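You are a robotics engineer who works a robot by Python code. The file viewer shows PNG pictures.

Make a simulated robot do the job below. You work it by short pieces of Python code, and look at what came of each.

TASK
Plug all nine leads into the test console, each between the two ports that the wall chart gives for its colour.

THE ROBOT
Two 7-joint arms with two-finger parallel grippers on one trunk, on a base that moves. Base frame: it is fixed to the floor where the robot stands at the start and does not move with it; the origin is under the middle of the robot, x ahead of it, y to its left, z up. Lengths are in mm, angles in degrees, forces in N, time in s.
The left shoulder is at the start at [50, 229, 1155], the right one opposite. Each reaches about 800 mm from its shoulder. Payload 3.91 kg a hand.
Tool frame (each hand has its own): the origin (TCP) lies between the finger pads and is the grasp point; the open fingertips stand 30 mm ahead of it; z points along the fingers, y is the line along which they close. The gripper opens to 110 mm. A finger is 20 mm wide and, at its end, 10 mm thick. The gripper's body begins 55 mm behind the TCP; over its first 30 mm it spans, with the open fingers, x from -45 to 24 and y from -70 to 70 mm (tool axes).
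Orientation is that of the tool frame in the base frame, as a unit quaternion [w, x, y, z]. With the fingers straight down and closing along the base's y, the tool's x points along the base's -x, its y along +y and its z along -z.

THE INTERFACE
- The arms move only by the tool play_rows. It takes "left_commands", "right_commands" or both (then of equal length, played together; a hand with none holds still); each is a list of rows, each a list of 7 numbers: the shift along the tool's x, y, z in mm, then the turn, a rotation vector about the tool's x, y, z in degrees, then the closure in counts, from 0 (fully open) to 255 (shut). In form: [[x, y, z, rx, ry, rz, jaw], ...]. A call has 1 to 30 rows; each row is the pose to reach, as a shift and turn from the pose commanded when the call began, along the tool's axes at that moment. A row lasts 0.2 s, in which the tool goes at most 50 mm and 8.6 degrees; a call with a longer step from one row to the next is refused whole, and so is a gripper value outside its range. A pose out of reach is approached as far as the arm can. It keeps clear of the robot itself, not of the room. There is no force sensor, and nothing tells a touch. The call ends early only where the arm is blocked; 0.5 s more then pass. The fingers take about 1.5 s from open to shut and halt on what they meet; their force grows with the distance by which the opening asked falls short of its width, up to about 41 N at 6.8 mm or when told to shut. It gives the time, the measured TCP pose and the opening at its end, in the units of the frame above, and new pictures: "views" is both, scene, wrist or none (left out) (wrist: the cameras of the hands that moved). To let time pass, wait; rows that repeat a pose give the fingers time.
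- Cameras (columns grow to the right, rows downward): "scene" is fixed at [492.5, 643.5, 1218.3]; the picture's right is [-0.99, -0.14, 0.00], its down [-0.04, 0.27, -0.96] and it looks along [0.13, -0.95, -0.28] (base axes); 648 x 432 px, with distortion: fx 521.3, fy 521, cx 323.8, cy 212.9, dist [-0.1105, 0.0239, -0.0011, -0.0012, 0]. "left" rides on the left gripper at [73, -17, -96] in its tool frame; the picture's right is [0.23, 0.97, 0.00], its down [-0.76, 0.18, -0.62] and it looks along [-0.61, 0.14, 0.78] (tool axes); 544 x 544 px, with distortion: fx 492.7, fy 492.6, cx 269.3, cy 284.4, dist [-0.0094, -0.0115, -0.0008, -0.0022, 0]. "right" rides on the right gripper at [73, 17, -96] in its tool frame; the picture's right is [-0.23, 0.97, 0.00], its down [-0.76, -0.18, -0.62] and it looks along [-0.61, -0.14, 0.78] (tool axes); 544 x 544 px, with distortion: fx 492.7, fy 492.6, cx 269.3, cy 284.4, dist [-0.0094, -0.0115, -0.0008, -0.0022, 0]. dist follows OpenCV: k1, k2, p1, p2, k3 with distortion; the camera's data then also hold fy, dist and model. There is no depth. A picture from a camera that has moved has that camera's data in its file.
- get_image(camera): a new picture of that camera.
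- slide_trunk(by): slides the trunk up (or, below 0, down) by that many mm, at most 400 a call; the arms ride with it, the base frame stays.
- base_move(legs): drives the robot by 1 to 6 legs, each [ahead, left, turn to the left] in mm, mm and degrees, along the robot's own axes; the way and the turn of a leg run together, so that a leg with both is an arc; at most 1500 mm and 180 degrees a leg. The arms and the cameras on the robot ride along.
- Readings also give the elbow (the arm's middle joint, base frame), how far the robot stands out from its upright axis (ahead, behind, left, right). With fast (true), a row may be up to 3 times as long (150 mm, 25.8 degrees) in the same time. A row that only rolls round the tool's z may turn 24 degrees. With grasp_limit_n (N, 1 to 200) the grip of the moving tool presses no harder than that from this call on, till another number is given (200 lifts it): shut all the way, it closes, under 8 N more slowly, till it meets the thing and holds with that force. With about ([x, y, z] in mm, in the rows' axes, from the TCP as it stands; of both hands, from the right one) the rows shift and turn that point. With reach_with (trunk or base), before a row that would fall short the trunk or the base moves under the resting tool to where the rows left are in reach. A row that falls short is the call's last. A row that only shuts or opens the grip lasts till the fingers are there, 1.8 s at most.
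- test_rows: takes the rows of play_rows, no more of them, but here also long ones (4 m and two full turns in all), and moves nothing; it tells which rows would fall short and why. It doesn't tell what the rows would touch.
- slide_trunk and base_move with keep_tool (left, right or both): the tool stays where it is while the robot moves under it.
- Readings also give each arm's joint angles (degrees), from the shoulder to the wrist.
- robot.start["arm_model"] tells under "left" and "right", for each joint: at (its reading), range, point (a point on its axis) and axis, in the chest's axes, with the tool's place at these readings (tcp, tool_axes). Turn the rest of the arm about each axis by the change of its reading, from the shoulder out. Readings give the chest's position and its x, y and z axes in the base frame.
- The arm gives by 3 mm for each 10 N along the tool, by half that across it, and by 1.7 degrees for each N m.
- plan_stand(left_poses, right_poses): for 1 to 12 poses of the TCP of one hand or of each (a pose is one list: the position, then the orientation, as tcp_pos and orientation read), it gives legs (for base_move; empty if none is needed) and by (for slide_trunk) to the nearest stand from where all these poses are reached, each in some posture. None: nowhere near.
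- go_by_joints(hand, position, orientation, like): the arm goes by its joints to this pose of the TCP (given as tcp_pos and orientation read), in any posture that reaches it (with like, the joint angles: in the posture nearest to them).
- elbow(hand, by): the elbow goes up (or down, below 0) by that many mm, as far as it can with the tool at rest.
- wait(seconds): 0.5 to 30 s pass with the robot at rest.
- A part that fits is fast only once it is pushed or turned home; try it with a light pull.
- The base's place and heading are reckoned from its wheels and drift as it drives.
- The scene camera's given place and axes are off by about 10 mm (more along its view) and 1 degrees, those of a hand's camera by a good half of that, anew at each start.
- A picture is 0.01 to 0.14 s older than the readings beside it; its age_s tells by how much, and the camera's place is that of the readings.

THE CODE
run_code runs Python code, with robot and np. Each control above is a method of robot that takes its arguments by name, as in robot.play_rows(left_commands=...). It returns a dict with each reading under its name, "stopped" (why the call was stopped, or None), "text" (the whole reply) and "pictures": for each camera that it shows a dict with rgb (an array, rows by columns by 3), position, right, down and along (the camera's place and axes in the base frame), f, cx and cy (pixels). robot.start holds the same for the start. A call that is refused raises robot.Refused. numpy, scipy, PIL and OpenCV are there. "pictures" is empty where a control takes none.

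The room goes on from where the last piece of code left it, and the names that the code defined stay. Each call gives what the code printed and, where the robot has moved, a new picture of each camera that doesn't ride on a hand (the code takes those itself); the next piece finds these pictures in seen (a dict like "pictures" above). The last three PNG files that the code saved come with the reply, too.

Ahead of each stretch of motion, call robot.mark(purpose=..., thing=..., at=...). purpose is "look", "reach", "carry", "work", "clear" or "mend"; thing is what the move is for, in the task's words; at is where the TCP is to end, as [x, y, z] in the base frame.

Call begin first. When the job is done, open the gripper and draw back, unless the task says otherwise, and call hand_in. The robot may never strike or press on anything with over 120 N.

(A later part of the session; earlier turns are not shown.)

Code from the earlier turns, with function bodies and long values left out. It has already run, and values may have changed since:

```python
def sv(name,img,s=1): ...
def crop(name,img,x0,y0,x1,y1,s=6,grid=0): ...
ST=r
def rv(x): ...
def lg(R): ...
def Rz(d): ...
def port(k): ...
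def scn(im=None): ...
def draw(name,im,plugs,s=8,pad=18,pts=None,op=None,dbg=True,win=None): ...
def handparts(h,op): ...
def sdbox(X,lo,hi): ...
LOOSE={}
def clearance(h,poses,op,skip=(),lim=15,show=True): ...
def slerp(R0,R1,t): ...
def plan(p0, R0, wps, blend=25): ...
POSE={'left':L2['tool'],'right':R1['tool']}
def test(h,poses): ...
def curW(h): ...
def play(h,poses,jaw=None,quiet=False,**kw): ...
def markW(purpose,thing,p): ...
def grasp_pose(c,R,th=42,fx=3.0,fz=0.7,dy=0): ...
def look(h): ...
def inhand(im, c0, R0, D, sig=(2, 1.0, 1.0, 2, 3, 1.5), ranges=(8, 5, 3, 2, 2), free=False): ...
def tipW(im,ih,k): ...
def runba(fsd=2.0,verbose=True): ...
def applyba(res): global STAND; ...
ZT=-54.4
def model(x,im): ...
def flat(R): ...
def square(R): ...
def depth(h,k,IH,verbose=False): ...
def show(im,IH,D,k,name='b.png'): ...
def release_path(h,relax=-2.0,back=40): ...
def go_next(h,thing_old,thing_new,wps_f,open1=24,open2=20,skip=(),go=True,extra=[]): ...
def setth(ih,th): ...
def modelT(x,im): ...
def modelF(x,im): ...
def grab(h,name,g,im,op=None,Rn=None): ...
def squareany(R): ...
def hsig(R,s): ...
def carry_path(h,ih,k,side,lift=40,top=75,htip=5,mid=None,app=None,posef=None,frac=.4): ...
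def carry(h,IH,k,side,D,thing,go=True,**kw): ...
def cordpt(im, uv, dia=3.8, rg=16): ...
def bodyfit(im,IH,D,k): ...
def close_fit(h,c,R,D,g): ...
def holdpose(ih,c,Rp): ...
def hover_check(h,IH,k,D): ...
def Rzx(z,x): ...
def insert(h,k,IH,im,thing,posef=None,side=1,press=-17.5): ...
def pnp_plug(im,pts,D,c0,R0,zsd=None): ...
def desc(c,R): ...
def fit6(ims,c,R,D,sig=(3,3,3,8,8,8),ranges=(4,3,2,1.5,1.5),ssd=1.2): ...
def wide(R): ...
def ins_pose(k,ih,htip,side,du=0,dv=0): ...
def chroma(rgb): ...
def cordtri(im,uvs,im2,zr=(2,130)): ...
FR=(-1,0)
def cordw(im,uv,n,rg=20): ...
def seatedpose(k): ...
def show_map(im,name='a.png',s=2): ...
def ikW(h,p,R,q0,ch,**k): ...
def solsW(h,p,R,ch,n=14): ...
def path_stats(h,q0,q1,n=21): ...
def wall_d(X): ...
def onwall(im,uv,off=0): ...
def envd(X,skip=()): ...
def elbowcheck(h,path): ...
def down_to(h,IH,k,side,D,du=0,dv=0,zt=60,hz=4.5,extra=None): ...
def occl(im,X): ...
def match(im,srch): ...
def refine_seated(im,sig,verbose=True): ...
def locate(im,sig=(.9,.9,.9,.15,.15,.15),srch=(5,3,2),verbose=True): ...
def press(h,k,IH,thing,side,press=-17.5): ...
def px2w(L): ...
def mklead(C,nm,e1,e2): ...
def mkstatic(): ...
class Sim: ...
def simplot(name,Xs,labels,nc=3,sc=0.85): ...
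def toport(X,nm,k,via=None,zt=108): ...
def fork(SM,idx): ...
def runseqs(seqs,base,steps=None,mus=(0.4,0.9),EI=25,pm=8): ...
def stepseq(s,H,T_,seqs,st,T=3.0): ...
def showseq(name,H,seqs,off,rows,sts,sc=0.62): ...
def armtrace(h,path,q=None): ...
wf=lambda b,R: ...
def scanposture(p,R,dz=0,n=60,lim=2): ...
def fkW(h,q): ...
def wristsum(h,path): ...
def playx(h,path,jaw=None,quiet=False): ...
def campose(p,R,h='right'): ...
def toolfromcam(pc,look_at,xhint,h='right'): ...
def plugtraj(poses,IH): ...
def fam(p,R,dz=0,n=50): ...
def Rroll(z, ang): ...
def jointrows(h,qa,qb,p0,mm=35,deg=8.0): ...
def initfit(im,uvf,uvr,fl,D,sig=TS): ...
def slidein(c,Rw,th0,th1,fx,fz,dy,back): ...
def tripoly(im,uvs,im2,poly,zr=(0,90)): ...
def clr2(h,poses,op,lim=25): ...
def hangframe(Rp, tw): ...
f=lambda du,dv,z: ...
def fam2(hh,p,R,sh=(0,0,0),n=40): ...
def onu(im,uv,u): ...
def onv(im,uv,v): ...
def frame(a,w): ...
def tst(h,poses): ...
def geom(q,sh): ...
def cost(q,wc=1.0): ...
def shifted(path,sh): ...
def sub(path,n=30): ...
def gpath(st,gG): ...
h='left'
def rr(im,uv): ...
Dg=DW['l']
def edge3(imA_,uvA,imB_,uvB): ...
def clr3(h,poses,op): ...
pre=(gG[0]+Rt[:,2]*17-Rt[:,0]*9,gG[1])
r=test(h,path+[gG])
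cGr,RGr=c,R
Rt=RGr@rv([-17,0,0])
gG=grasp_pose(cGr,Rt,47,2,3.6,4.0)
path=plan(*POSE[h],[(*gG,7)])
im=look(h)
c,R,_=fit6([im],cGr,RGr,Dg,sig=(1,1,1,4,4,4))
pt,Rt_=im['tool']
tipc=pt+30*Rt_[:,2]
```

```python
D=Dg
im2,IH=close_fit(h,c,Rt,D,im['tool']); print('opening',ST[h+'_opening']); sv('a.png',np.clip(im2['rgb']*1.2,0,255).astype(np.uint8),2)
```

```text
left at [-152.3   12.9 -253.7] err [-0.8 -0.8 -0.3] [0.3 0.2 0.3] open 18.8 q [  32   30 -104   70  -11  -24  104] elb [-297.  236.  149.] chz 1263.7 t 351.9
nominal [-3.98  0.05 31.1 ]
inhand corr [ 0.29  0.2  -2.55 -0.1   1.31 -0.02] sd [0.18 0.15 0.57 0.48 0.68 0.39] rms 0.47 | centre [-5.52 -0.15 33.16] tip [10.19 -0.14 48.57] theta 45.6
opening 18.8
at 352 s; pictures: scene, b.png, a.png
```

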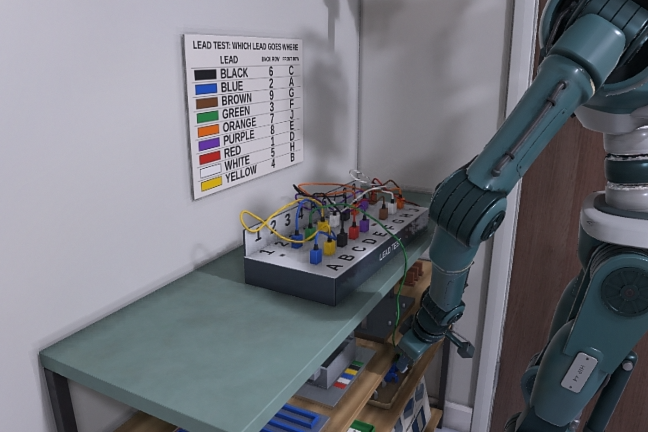

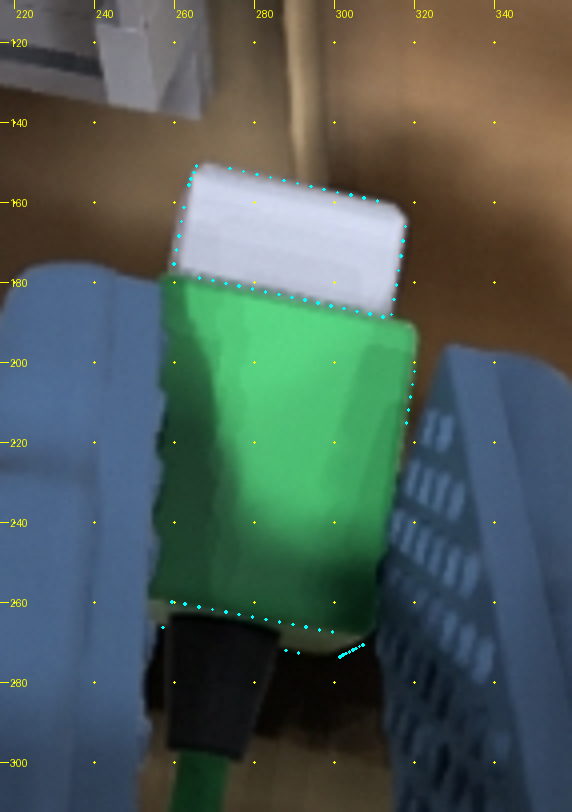

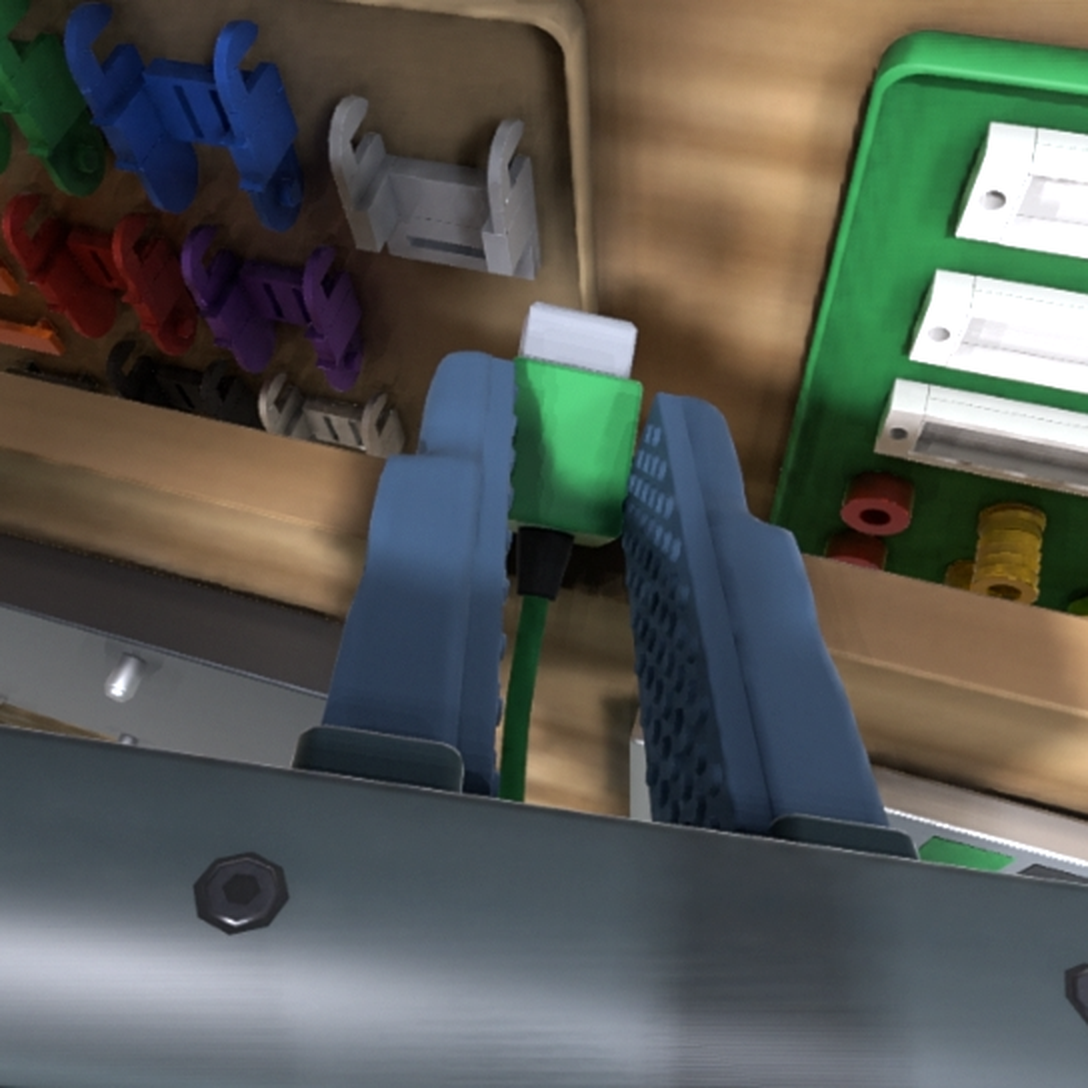

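```python
LOOSE.pop('G'); k='F'; POSE[h]=curW(h); p0,R0=POSE[h]
xh=(-1,0.25,0)
wps=[(p0+[-26,16,10],R0,16,15),(np.array([-200,105,-160.]),Rzx((0.3,-0.12,-0.95),xh),32,45),(np.array([-198,135,-20.]),Rzx((0.16,-0.08,-1),xh),36,50),(np.array([-160,120,115.]),Rzx((0.12,-0.08,-1),xh),36,50),(np.array([-95,40,165.]),Rzx((0.18,-0.05,-1),(-1,0.1,0)),34)]
path=plan(p0,R0,wps); print(len(path),clr3(h,path[1:],19)); clr2(h,path[6:],19,lim=50); wristsum(h,path); r=test(h,path)
PT=np.array([p+R_@(IH[0]+22*IH[1][:,0]) for p,R_ in path]); print(PT.round().astype(int).tolist())
if 'every row' in r['text']:
    markW('carry','green lead, to port F',port('F')+[-20,0,30])
    playx(h,path); im=look(h); locate(im); show_map(im); s_=scn(); crop('b.png',np.clip(s_['rgb']*1.3,0,255).astype(np.uint8),230,90,470,330,5)
    ir=look('right'); crop('c.png',np.clip(ir['rgb']*1.3,0,255).astype(np.uint8),190,0,544,400,3)
```

```text
17 {}
clear2 {'body-table': (36.0, 0), 'tips-table': (45.7, 3), 'fing-table': (48.9, 2)}
q5 -13..79 q6 -73..-25 q7 56..104 q3 -124..-104 q4 73..134 maxstep 8 err 0.0 elbow-wall 731 fore 544 [  99.   49. -107.  125.   79.  -73.   71.]
test: every row is in reach
[[-154, 8, -296], [-167, 20, -287], [-176, 42, -266], [-183, 65, -244], [-190, 86, -221], [-195, 103, -192], [-197, 113, -159], [-198, 121, -126], [-198, 127, -91], [-195, 130, -57], [-188, 128, -23], [-179, 125, 10], [-169, 119, 42], [-153, 105, 68], [-135, 84, 87], [-116, 61, 101], [-96, 38, 115]]
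left at [-94.2  41.4 165.9] err [0.8 1.4 0.9] [-0.2 -0.1 -0.5] open 18.8 q [  98   50 -107  125   79  -73   70] elb [-229.  330.  414.] chz 1263.8 t 355.8
locate [-0.38  0.65  1.01  0.04  0.04 -0.02] sd [0.32 0.31 0.27 0.09 0.11 0.05] gB:0.1 gC:0.1 gD:0.2 gE:0.3 pF:0.3 gG:0.5 g1:0.1 p1:0.2
 +seated ['E', 'B', '2', '4', '6', '7', 'C', 'G', 'D'] [-0.64  0.84  1.01 -0.    0.01 -0.04] sd [0.29 0.27 0.24]
at 356 s; pictures: scene, a.png, b.png, c.png
```

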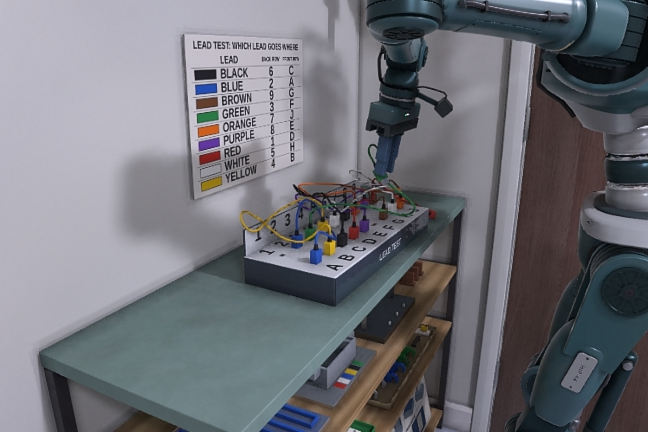

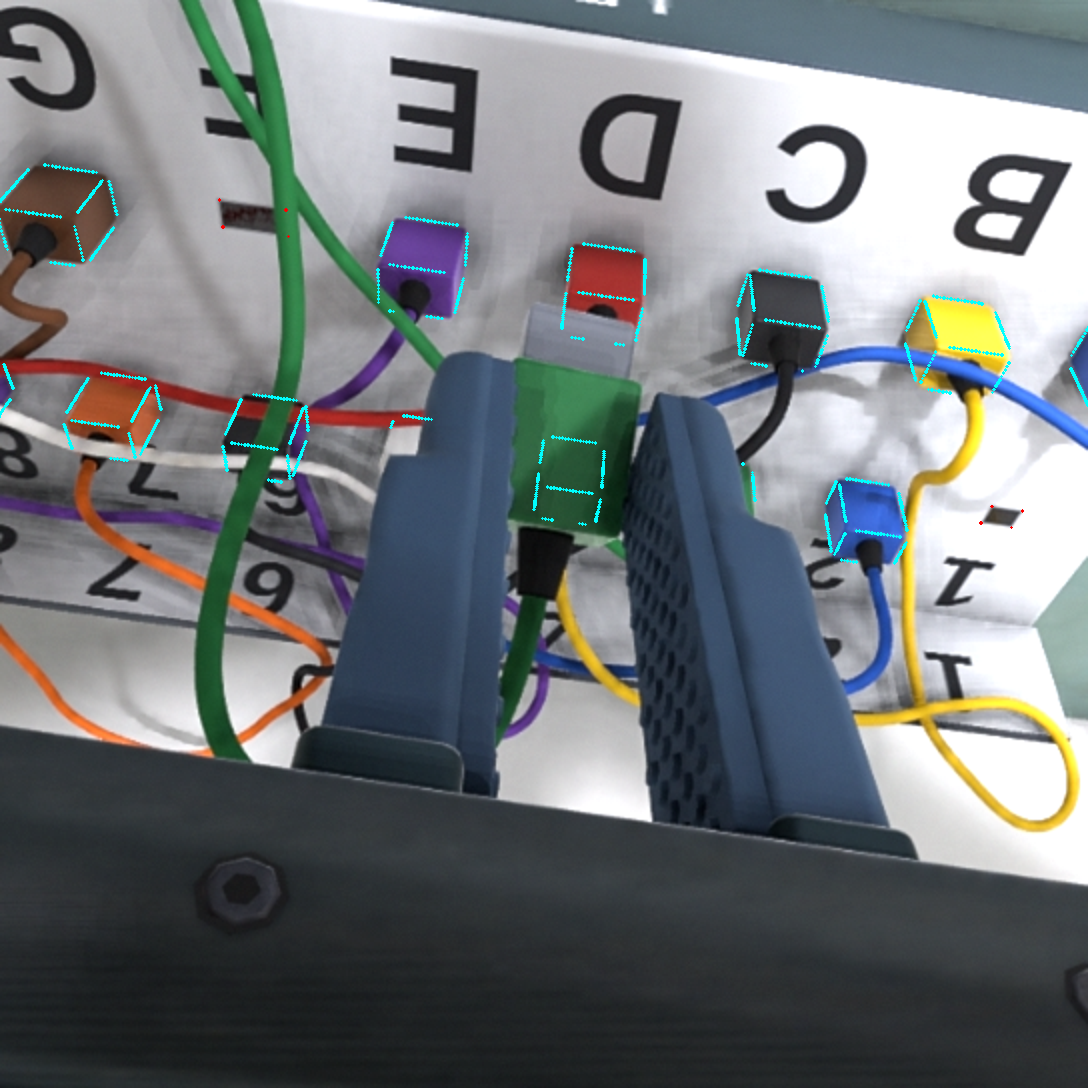

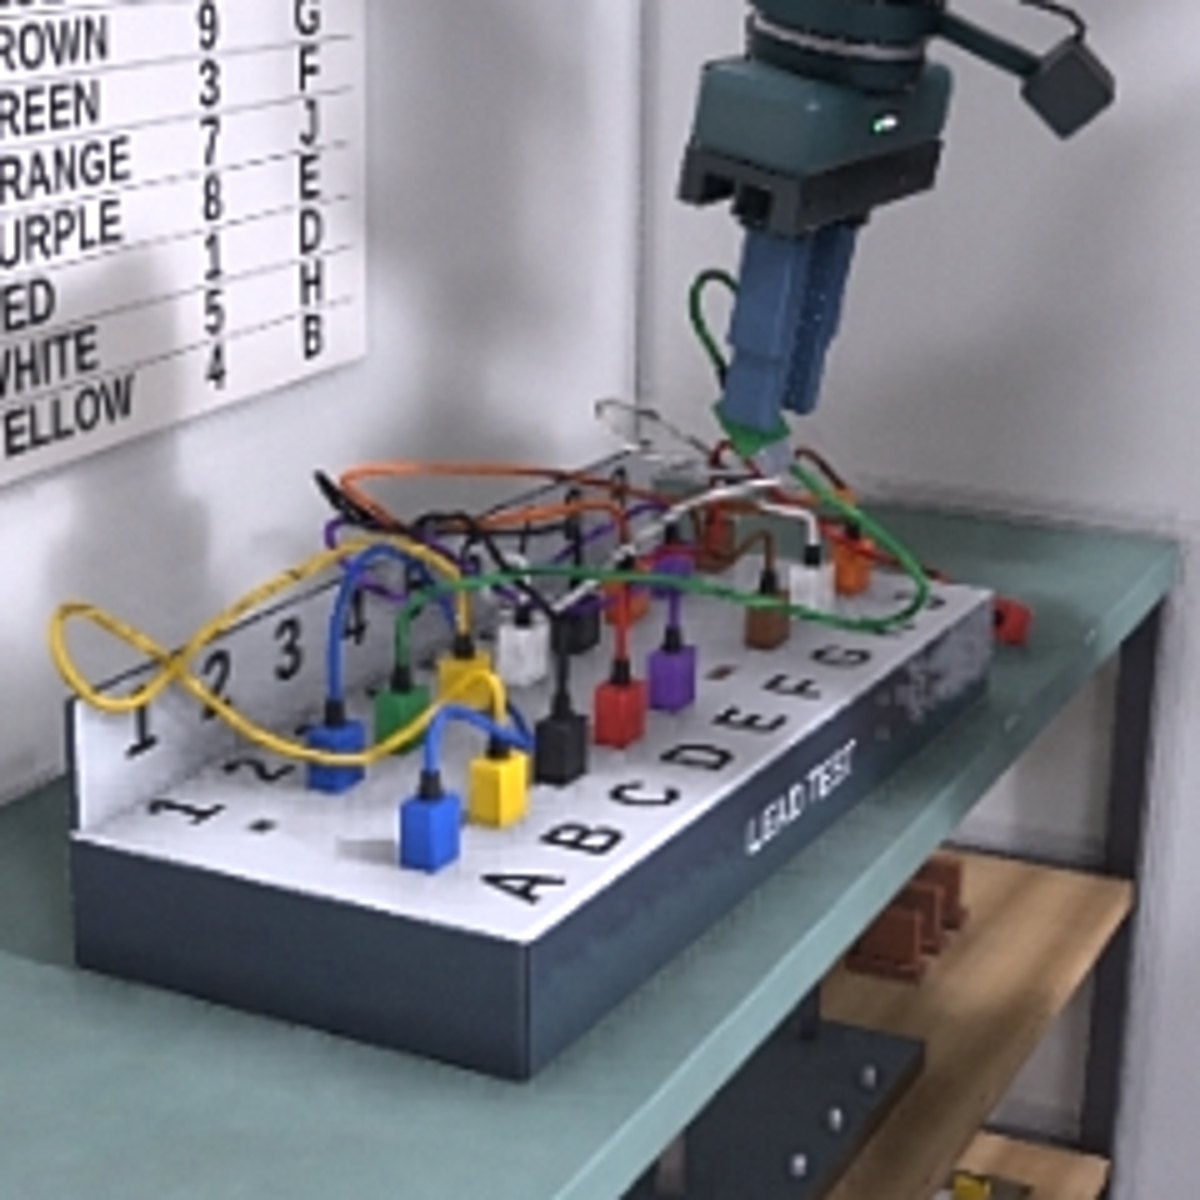

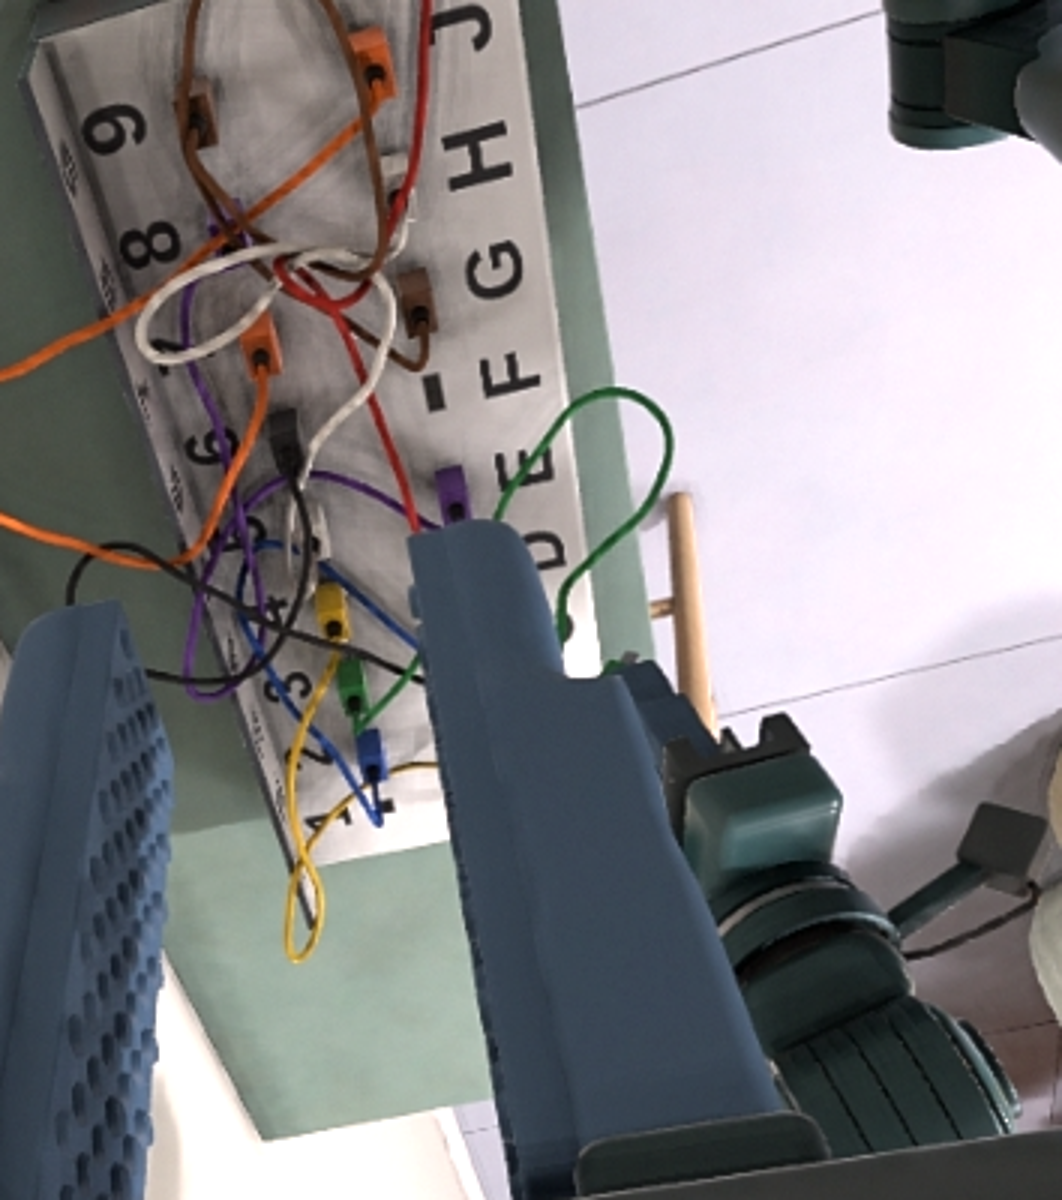

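```python
ih=inhand(im,*IH,D,sig=hsig(IH[1],(2,.3,1,.5,2,.7)),ranges=(4,3,2,2))
POSE[h]=im['tool']; f=lambda du,dv,z: ins_pose(k,IH,z,FR,du,dv)
pe,Re=f(0,-4,62)
path=plan(*POSE[h],[(np.array([-52,-35,140.]),slerp(POSE[h][1],Re,0.55),28,30),(pe,Re,22)])
full=path+plan(pe,Re,[(*f(0,0,-17),15)])
clearance(h,full[:-1],19,lim=20); wristsum(h,full); r=test(h,full)
if 'every row' in r['text']:
    playx(h,path); im=look(h); locate(im); show_map(im); s_=scn(); crop('b.png',np.clip(s_['rgb']*1.3,0,255).astype(np.uint8),270,110,470,310,6)
    ir=look('right'); crop('c.png',np.clip(ir['rgb']*1.3,0,255).astype(np.uint8),220,0,500,280,4); print(tipW(im,IH,k))
```

```text
inhand corr [ 0.04  0.12 -0.55 -0.18 -2.14 -0.16] sd [0.19 0.15 0.56 0.48 0.7  0.44] rms 0.41 | centre [-5.87 -0.26 33.58] tip [10.4  -0.2  48.39] theta 47.7
clear {'tips-console': (9.3, 10), 'tips-sG': (18.7, 9)}
q5 14..72 q6 -84..-71 q7 77..117 q3 -122..-107 q4 113..125 maxstep 12 err 0.1 elbow-wall 690 fore 441 [  75.   23. -122.  113.   14.  -79.  117.]
test: every row is in reach
left at [-62.6 -54.  101.1] err [ 0.1 -1.  -2.2] [ 0.2 -0.   0. ] open 18.8 q [  83   26 -116  123   23  -84  112] elb [-156.  224.  344.] chz 1263.1 t 357.6
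locate [-0.34  0.78  0.42  0.07 -0.01  0.07] sd [0.79 0.7  0.66 0.14 0.14 0.14] g3:0.8
 +seated ['E', '4', '6', '8', '7', 'G', '5'] [-1.9   0.75  0.76  0.14  0.02 -0.06] sd [0.35 0.29 0.28]
[-1.22 -3.98 60.87]
at 358 s; pictures: scene, a.png, b.png, c.png
```

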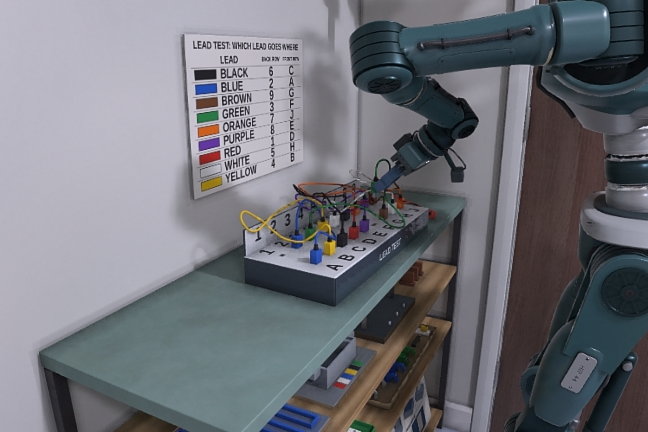

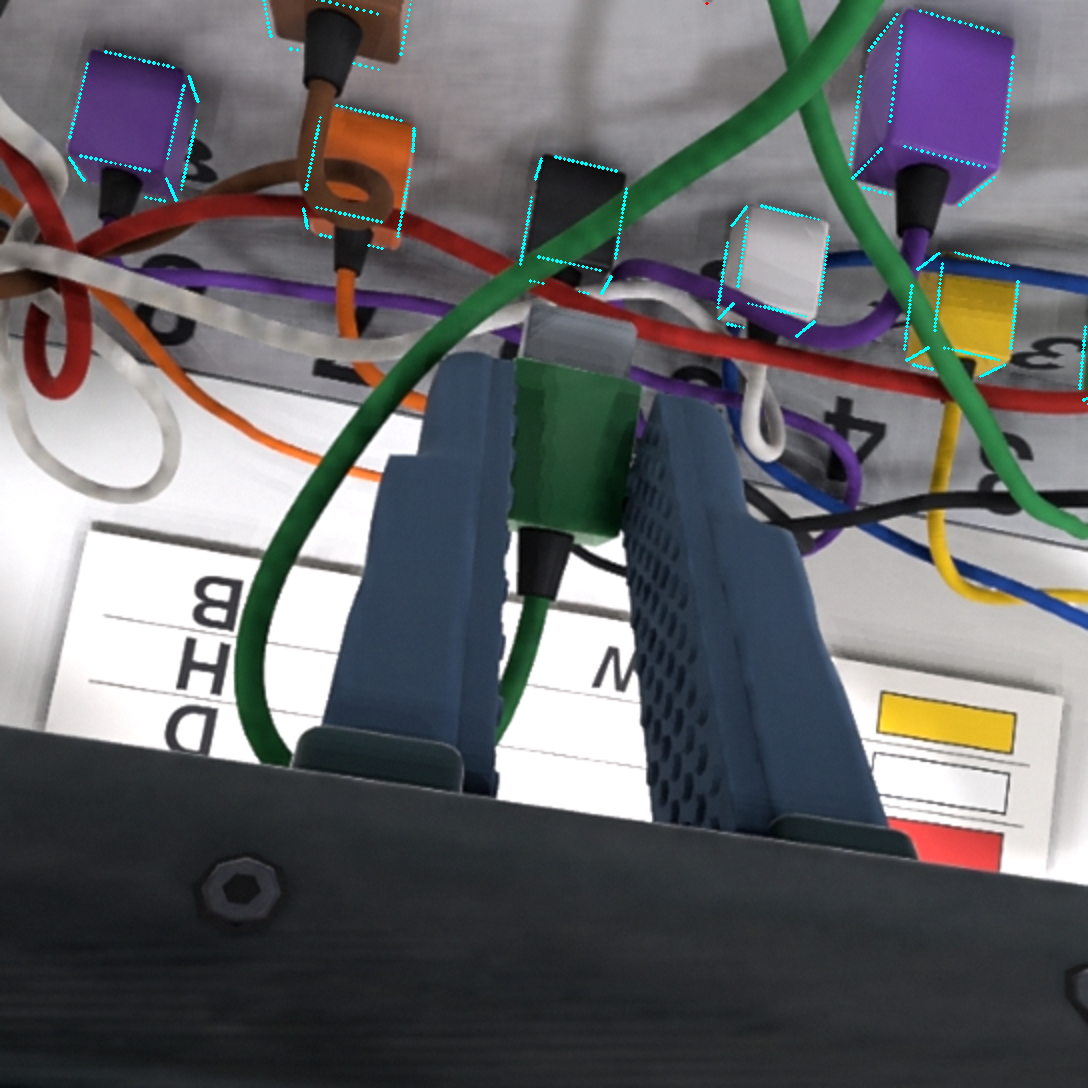

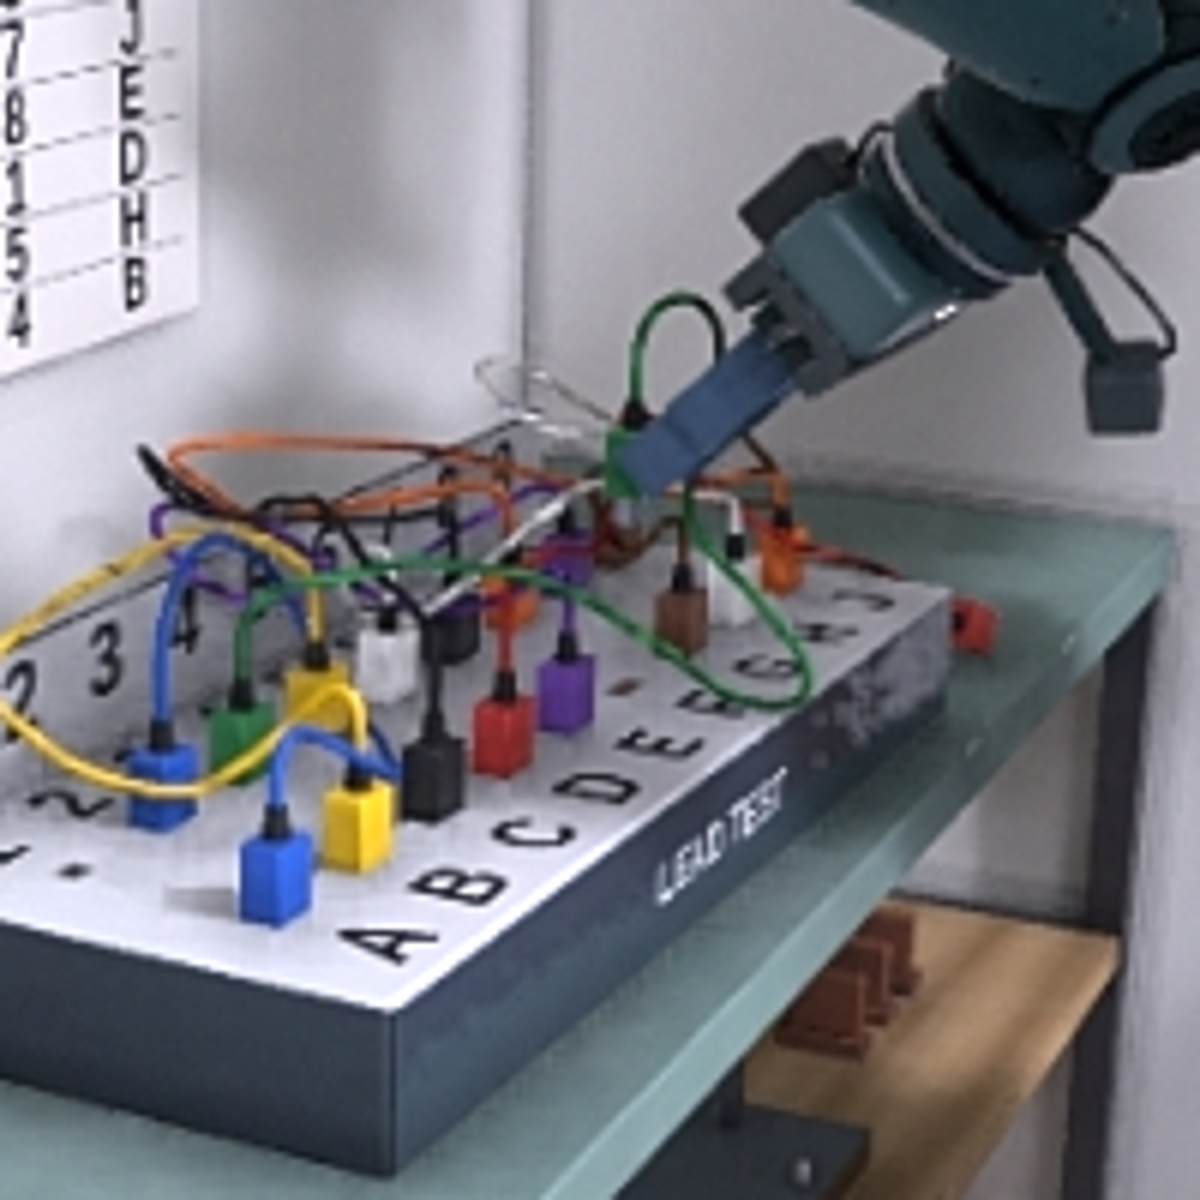

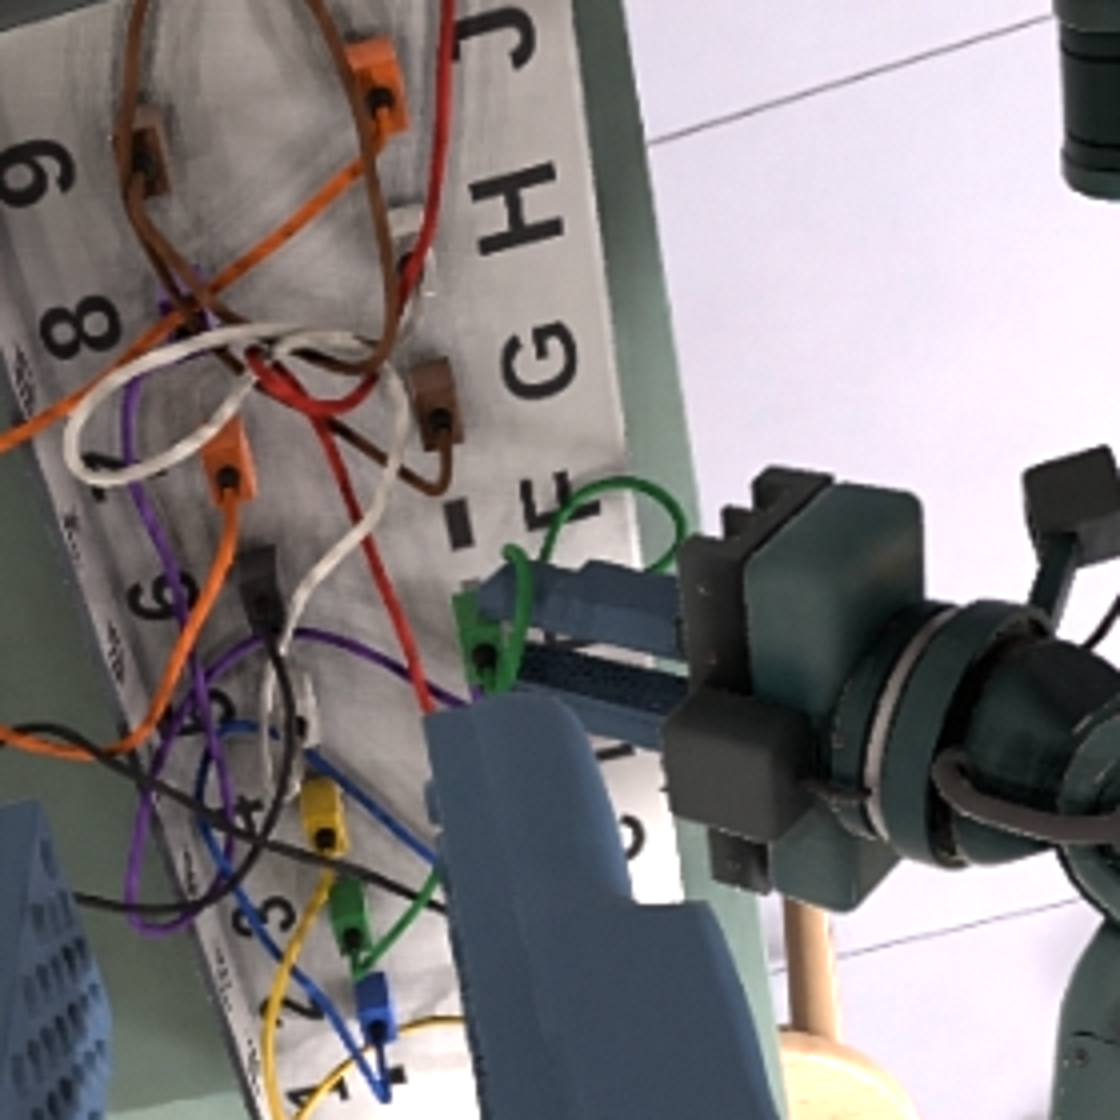

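```python
ih2=inhand(im,*ih,D,sig=hsig(IH[1],(2,.3,1,.5,2,.7)),ranges=(4,3,2,2))
IH=(0.25*IH[0]+0.35*ih[0]+0.4*ih2[0],slerp(slerp(IH[1],ih[1],0.6),ih2[1],0.4))
POSE[h]=im['tool']; f=lambda du,dv,z: ins_pose(k,IH,z,FR,du,dv)
path=plan(*POSE[h],[(*f(0,0,16),16,8),(*f(0,0,4.5),8)])
playx(h,path); im,ih=hover_check(h,IH,k,D); show_map(im); s_=scn(); crop('c.png',np.clip(s_['rgb']*1.3,0,255).astype(np.uint8),320,160,470,280,7)
```

```text
inhand corr [-0.02  0.1   0.01 -0.04 -0.86  0.05] sd [0.22 0.15 0.67 0.48 0.8  0.4 ] rms 0.39 | centre [-5.88 -0.37 33.56] tip [10.62 -0.32 48.12] theta 48.6
left at [-61.8 -48.2  44.3] err [ 1.9  0.4 -0.6] [-0.1  0.3  0.4] open 18.8 q [  76   25 -120  117   13  -81  116] elb [-166.  217.  308.] chz 1263.2 t 359.2
locate [-1.07  0.01  0.54  0.    0.04  0.01] sd [0.41 0.18 0.24 0.13 0.15 0.14] gE:0.6 gF:0.5 pF:0.7 gG:0.8
 +seated ['E', '3', '4', '6', '8', '7', 'G', 'D', '5'] [-1.02 -0.12  0.38  0.16  0.2   0.04] sd [0.24 0.15 0.14]
inhand corr [ 0.05 -0.05 -0.71 -0.07 -0.88 -0.28] sd [0.19 0.15 0.6  0.48 0.74 0.45] rms 0.30 | centre [-6.22 -0.22 34.03] tip [10.23 -0.07 48.63] theta 48.4
tip [0.9  0.12 3.84] refit [1.27 0.28 3.79]
at 359 s; pictures: scene, b.png, a.png, c.png
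```

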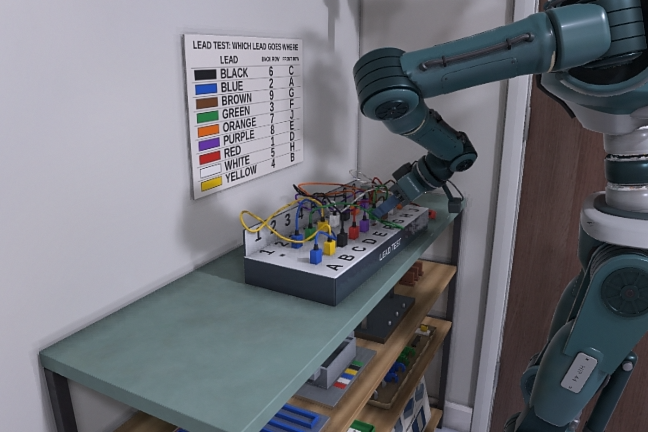

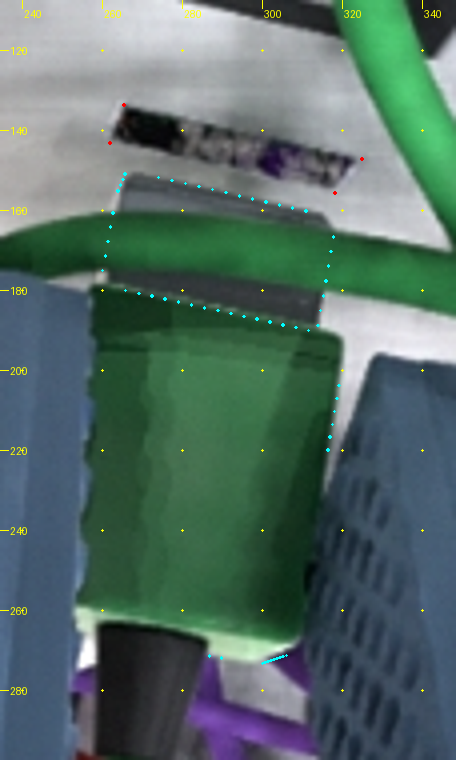

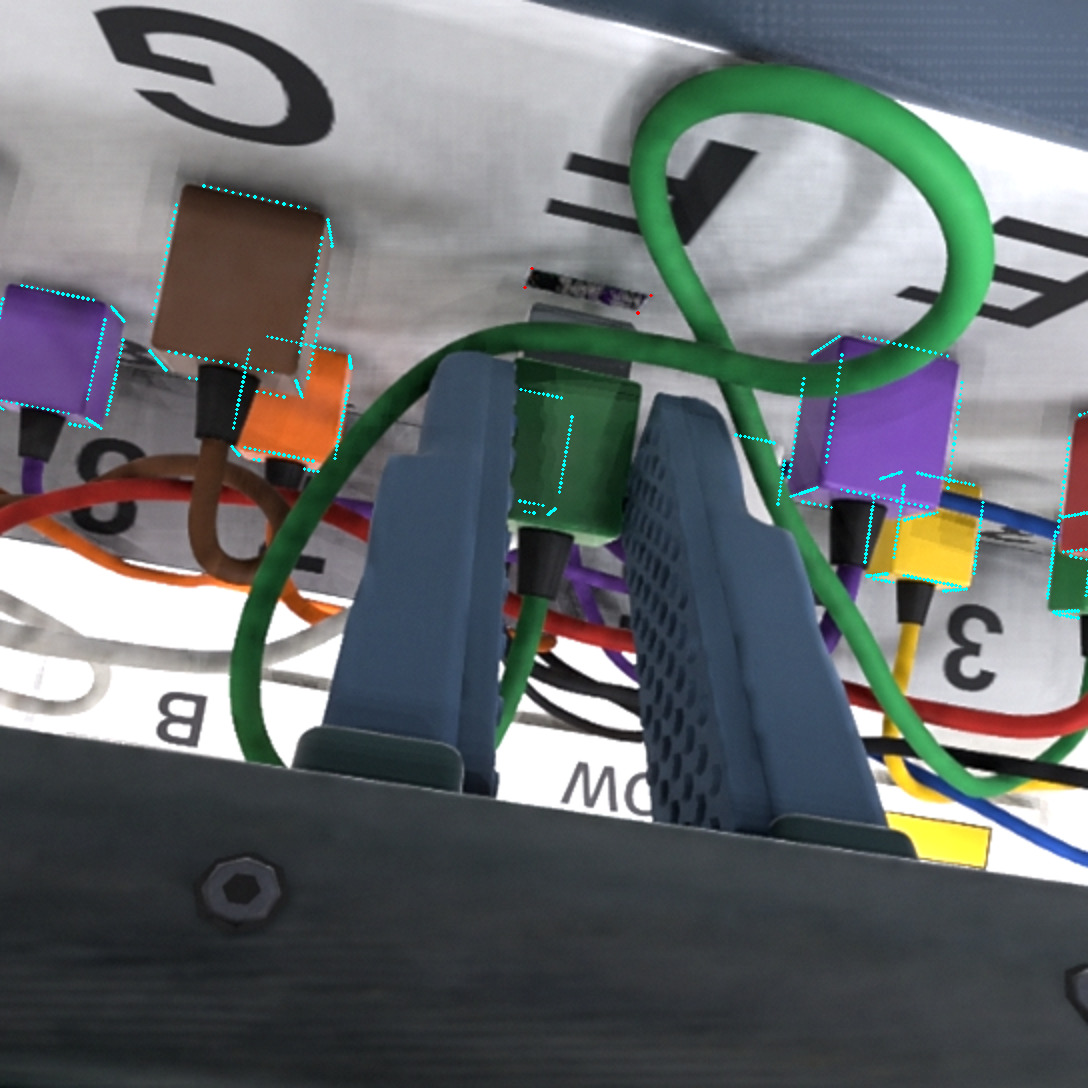

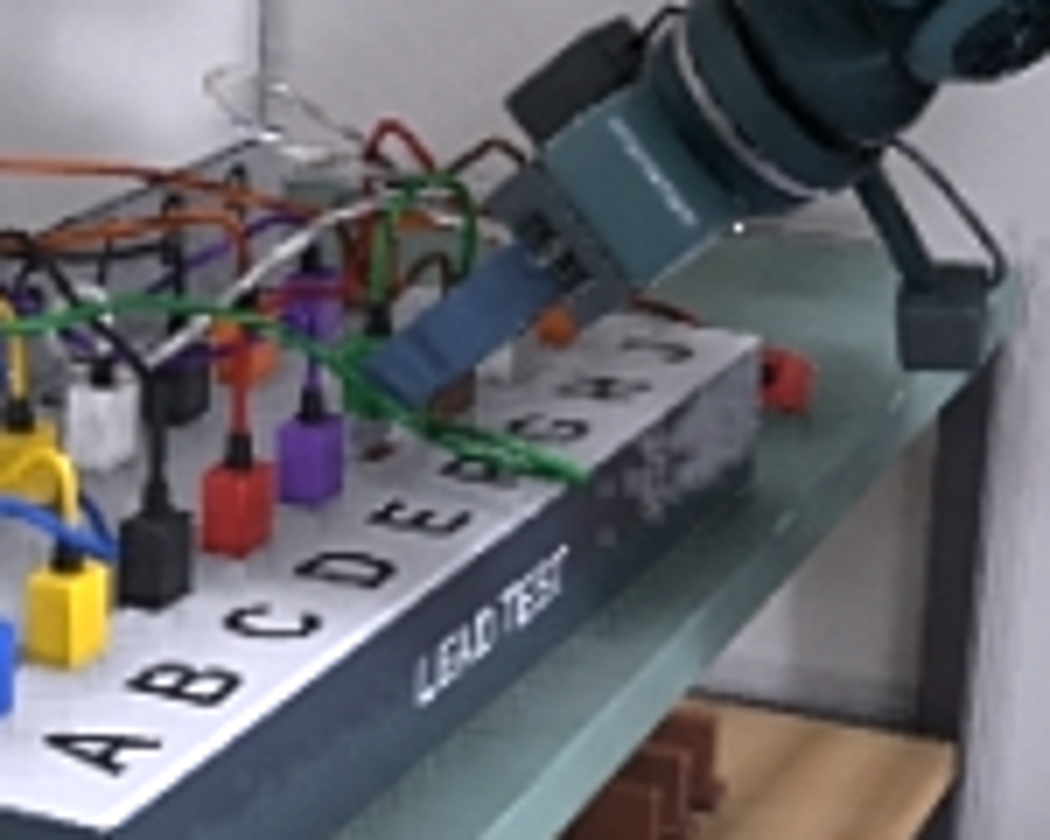

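```python
IH=(0.35*IH[0]+0.65*ih[0],slerp(IH[1],ih[1],0.65))
ok,im=insert(h,k,IH,im,'green lead',side=FR); show(im,IH,D,k); show_map(im)
```

```text
tip [ 1.1  -0.32 -0.17] cmd [ 0. -0. -5.] nfeat 3 open 18.8
NOT ENTERED
at 360 s; pictures: scene, b.png, a.png
```

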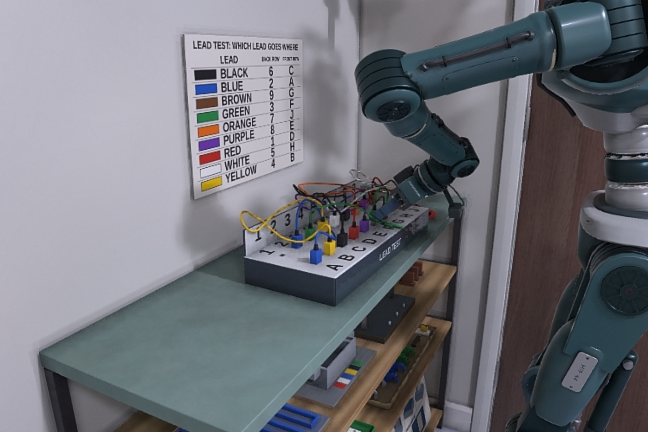

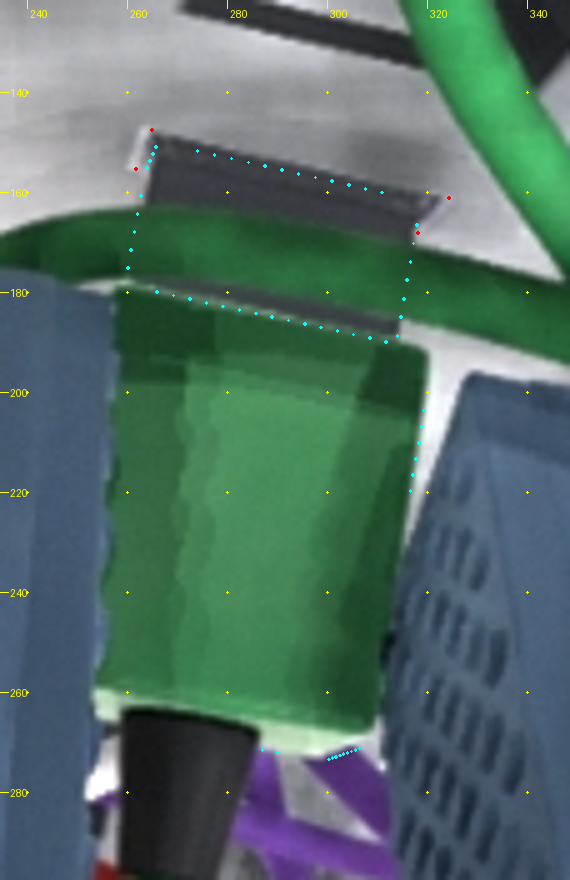

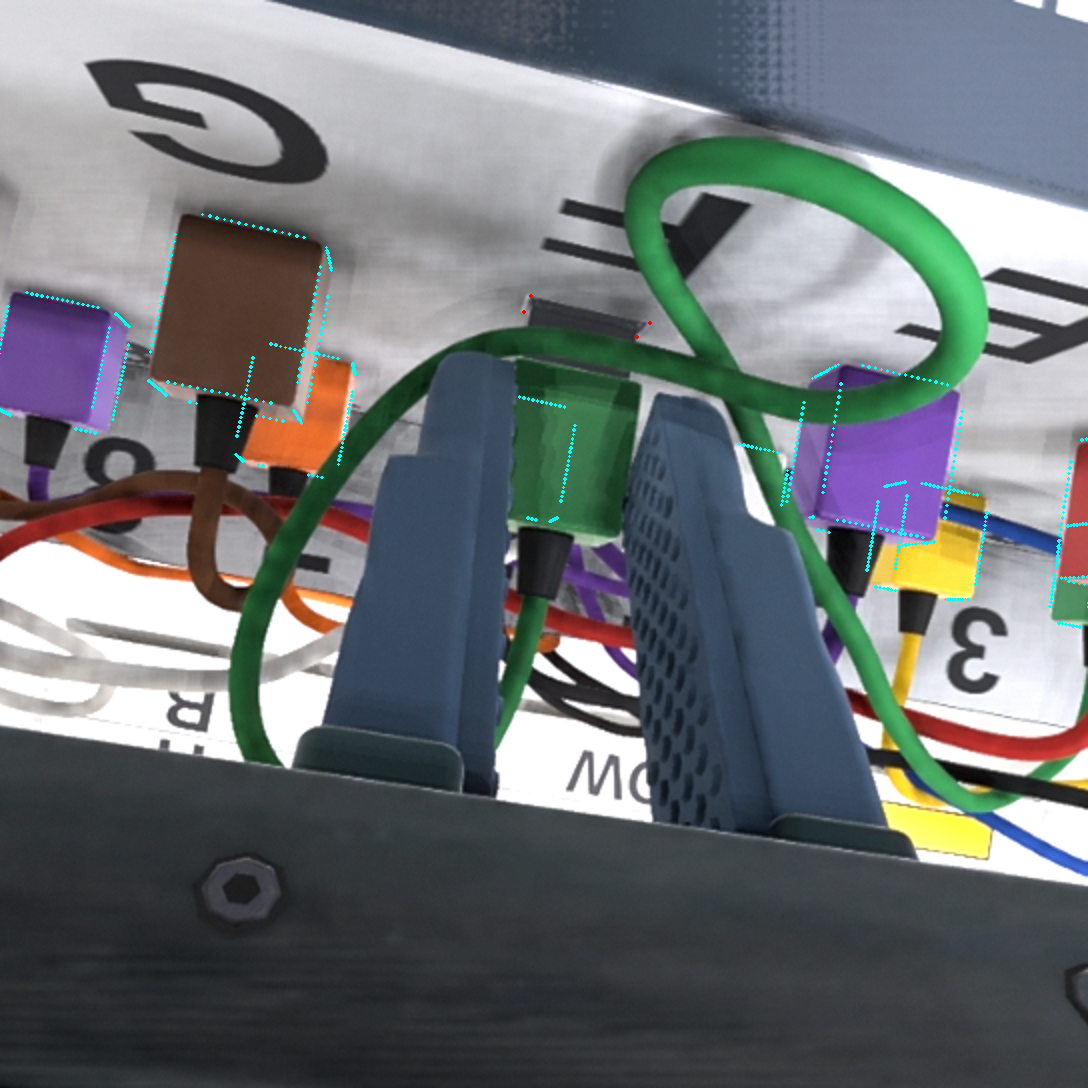

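```python
f=lambda du,dv,z: ins_pose(k,IH,z,FR,du,dv)
play(h,[f(-0.5,0.1,0.0),f(-1.4,0.3,0.5),f(-1.4,0.3,-2.5),f(-1.2,0.3,-5.5)],quiet=True)
im,t=depth(h,k,IH); show(im,IH,D,k); show_map(im)
```

```text
tip [-0.73 -0.23 -1.89] cmd [-1.2  0.3 -5.5] nfeat 3 open 18.7
at 361 s; pictures: scene, b.png, a.png
```

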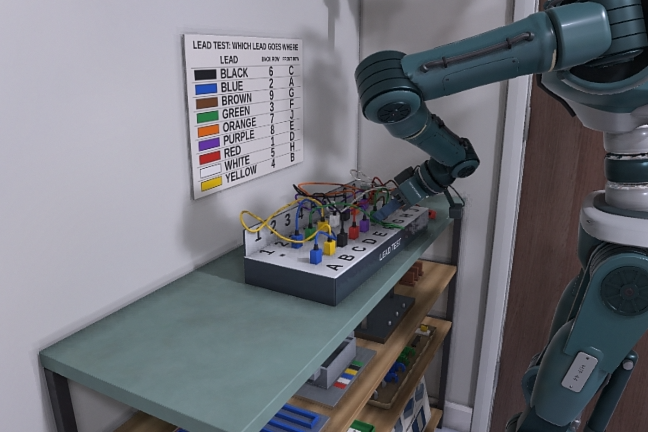

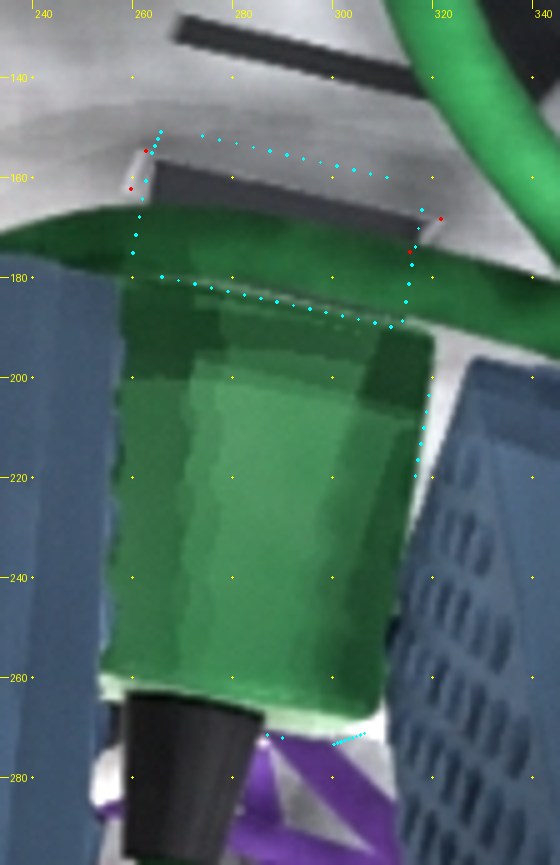

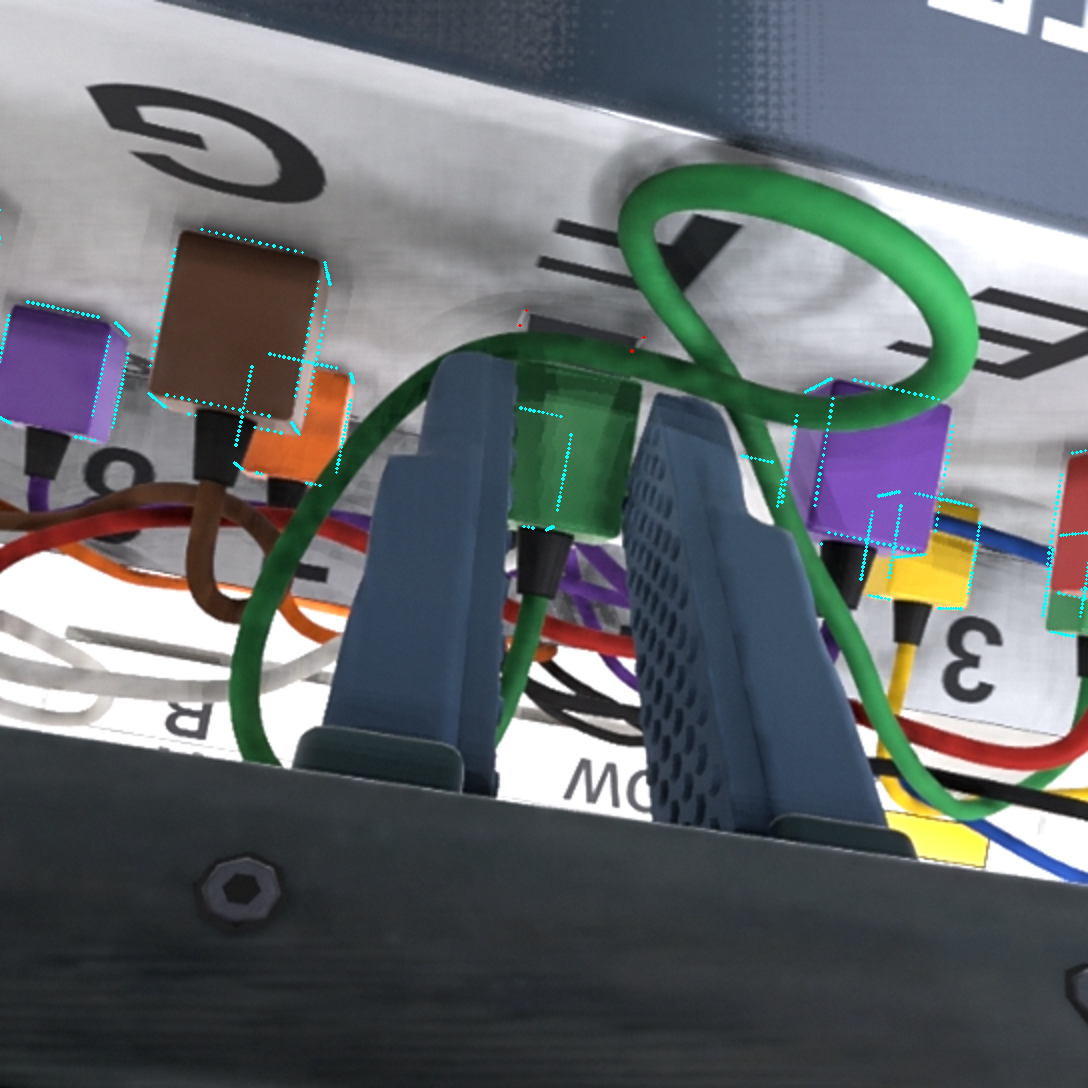

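```python
play(h,plan(*POSE[h],[(*f(-0.6,0.3,-17.5),3.5)]),quiet=True)
im,t=depth(h,k,IH); ihp=inhand(im,*IH,[D[0],D[1],D[2],0.01,6,6],sig=hsig(IH[1],(2,.3,1,.5,3,.7)),ranges=(4,3,2,2)); print(tipW(im,ihp,k))
show(im,IH,D,k); show_map(im)
```

```text
tip [-0.71 -0.33 -9.41] cmd [ -0.6   0.3 -17.5] nfeat 3 open 18.7
inhand corr [ 1.14  0.03 -0.21  0.01 -0.39  0.06] sd [0.26 0.18 0.75 0.5  2.71 0.66] rms 0.26 | centre [-5.36 -0.26 34.75] tip [11.11 -0.17 49.33] theta 48.5
[ -0.62  -0.39 -10.54]
at 362 s; pictures: scene, b.png, a.png
```

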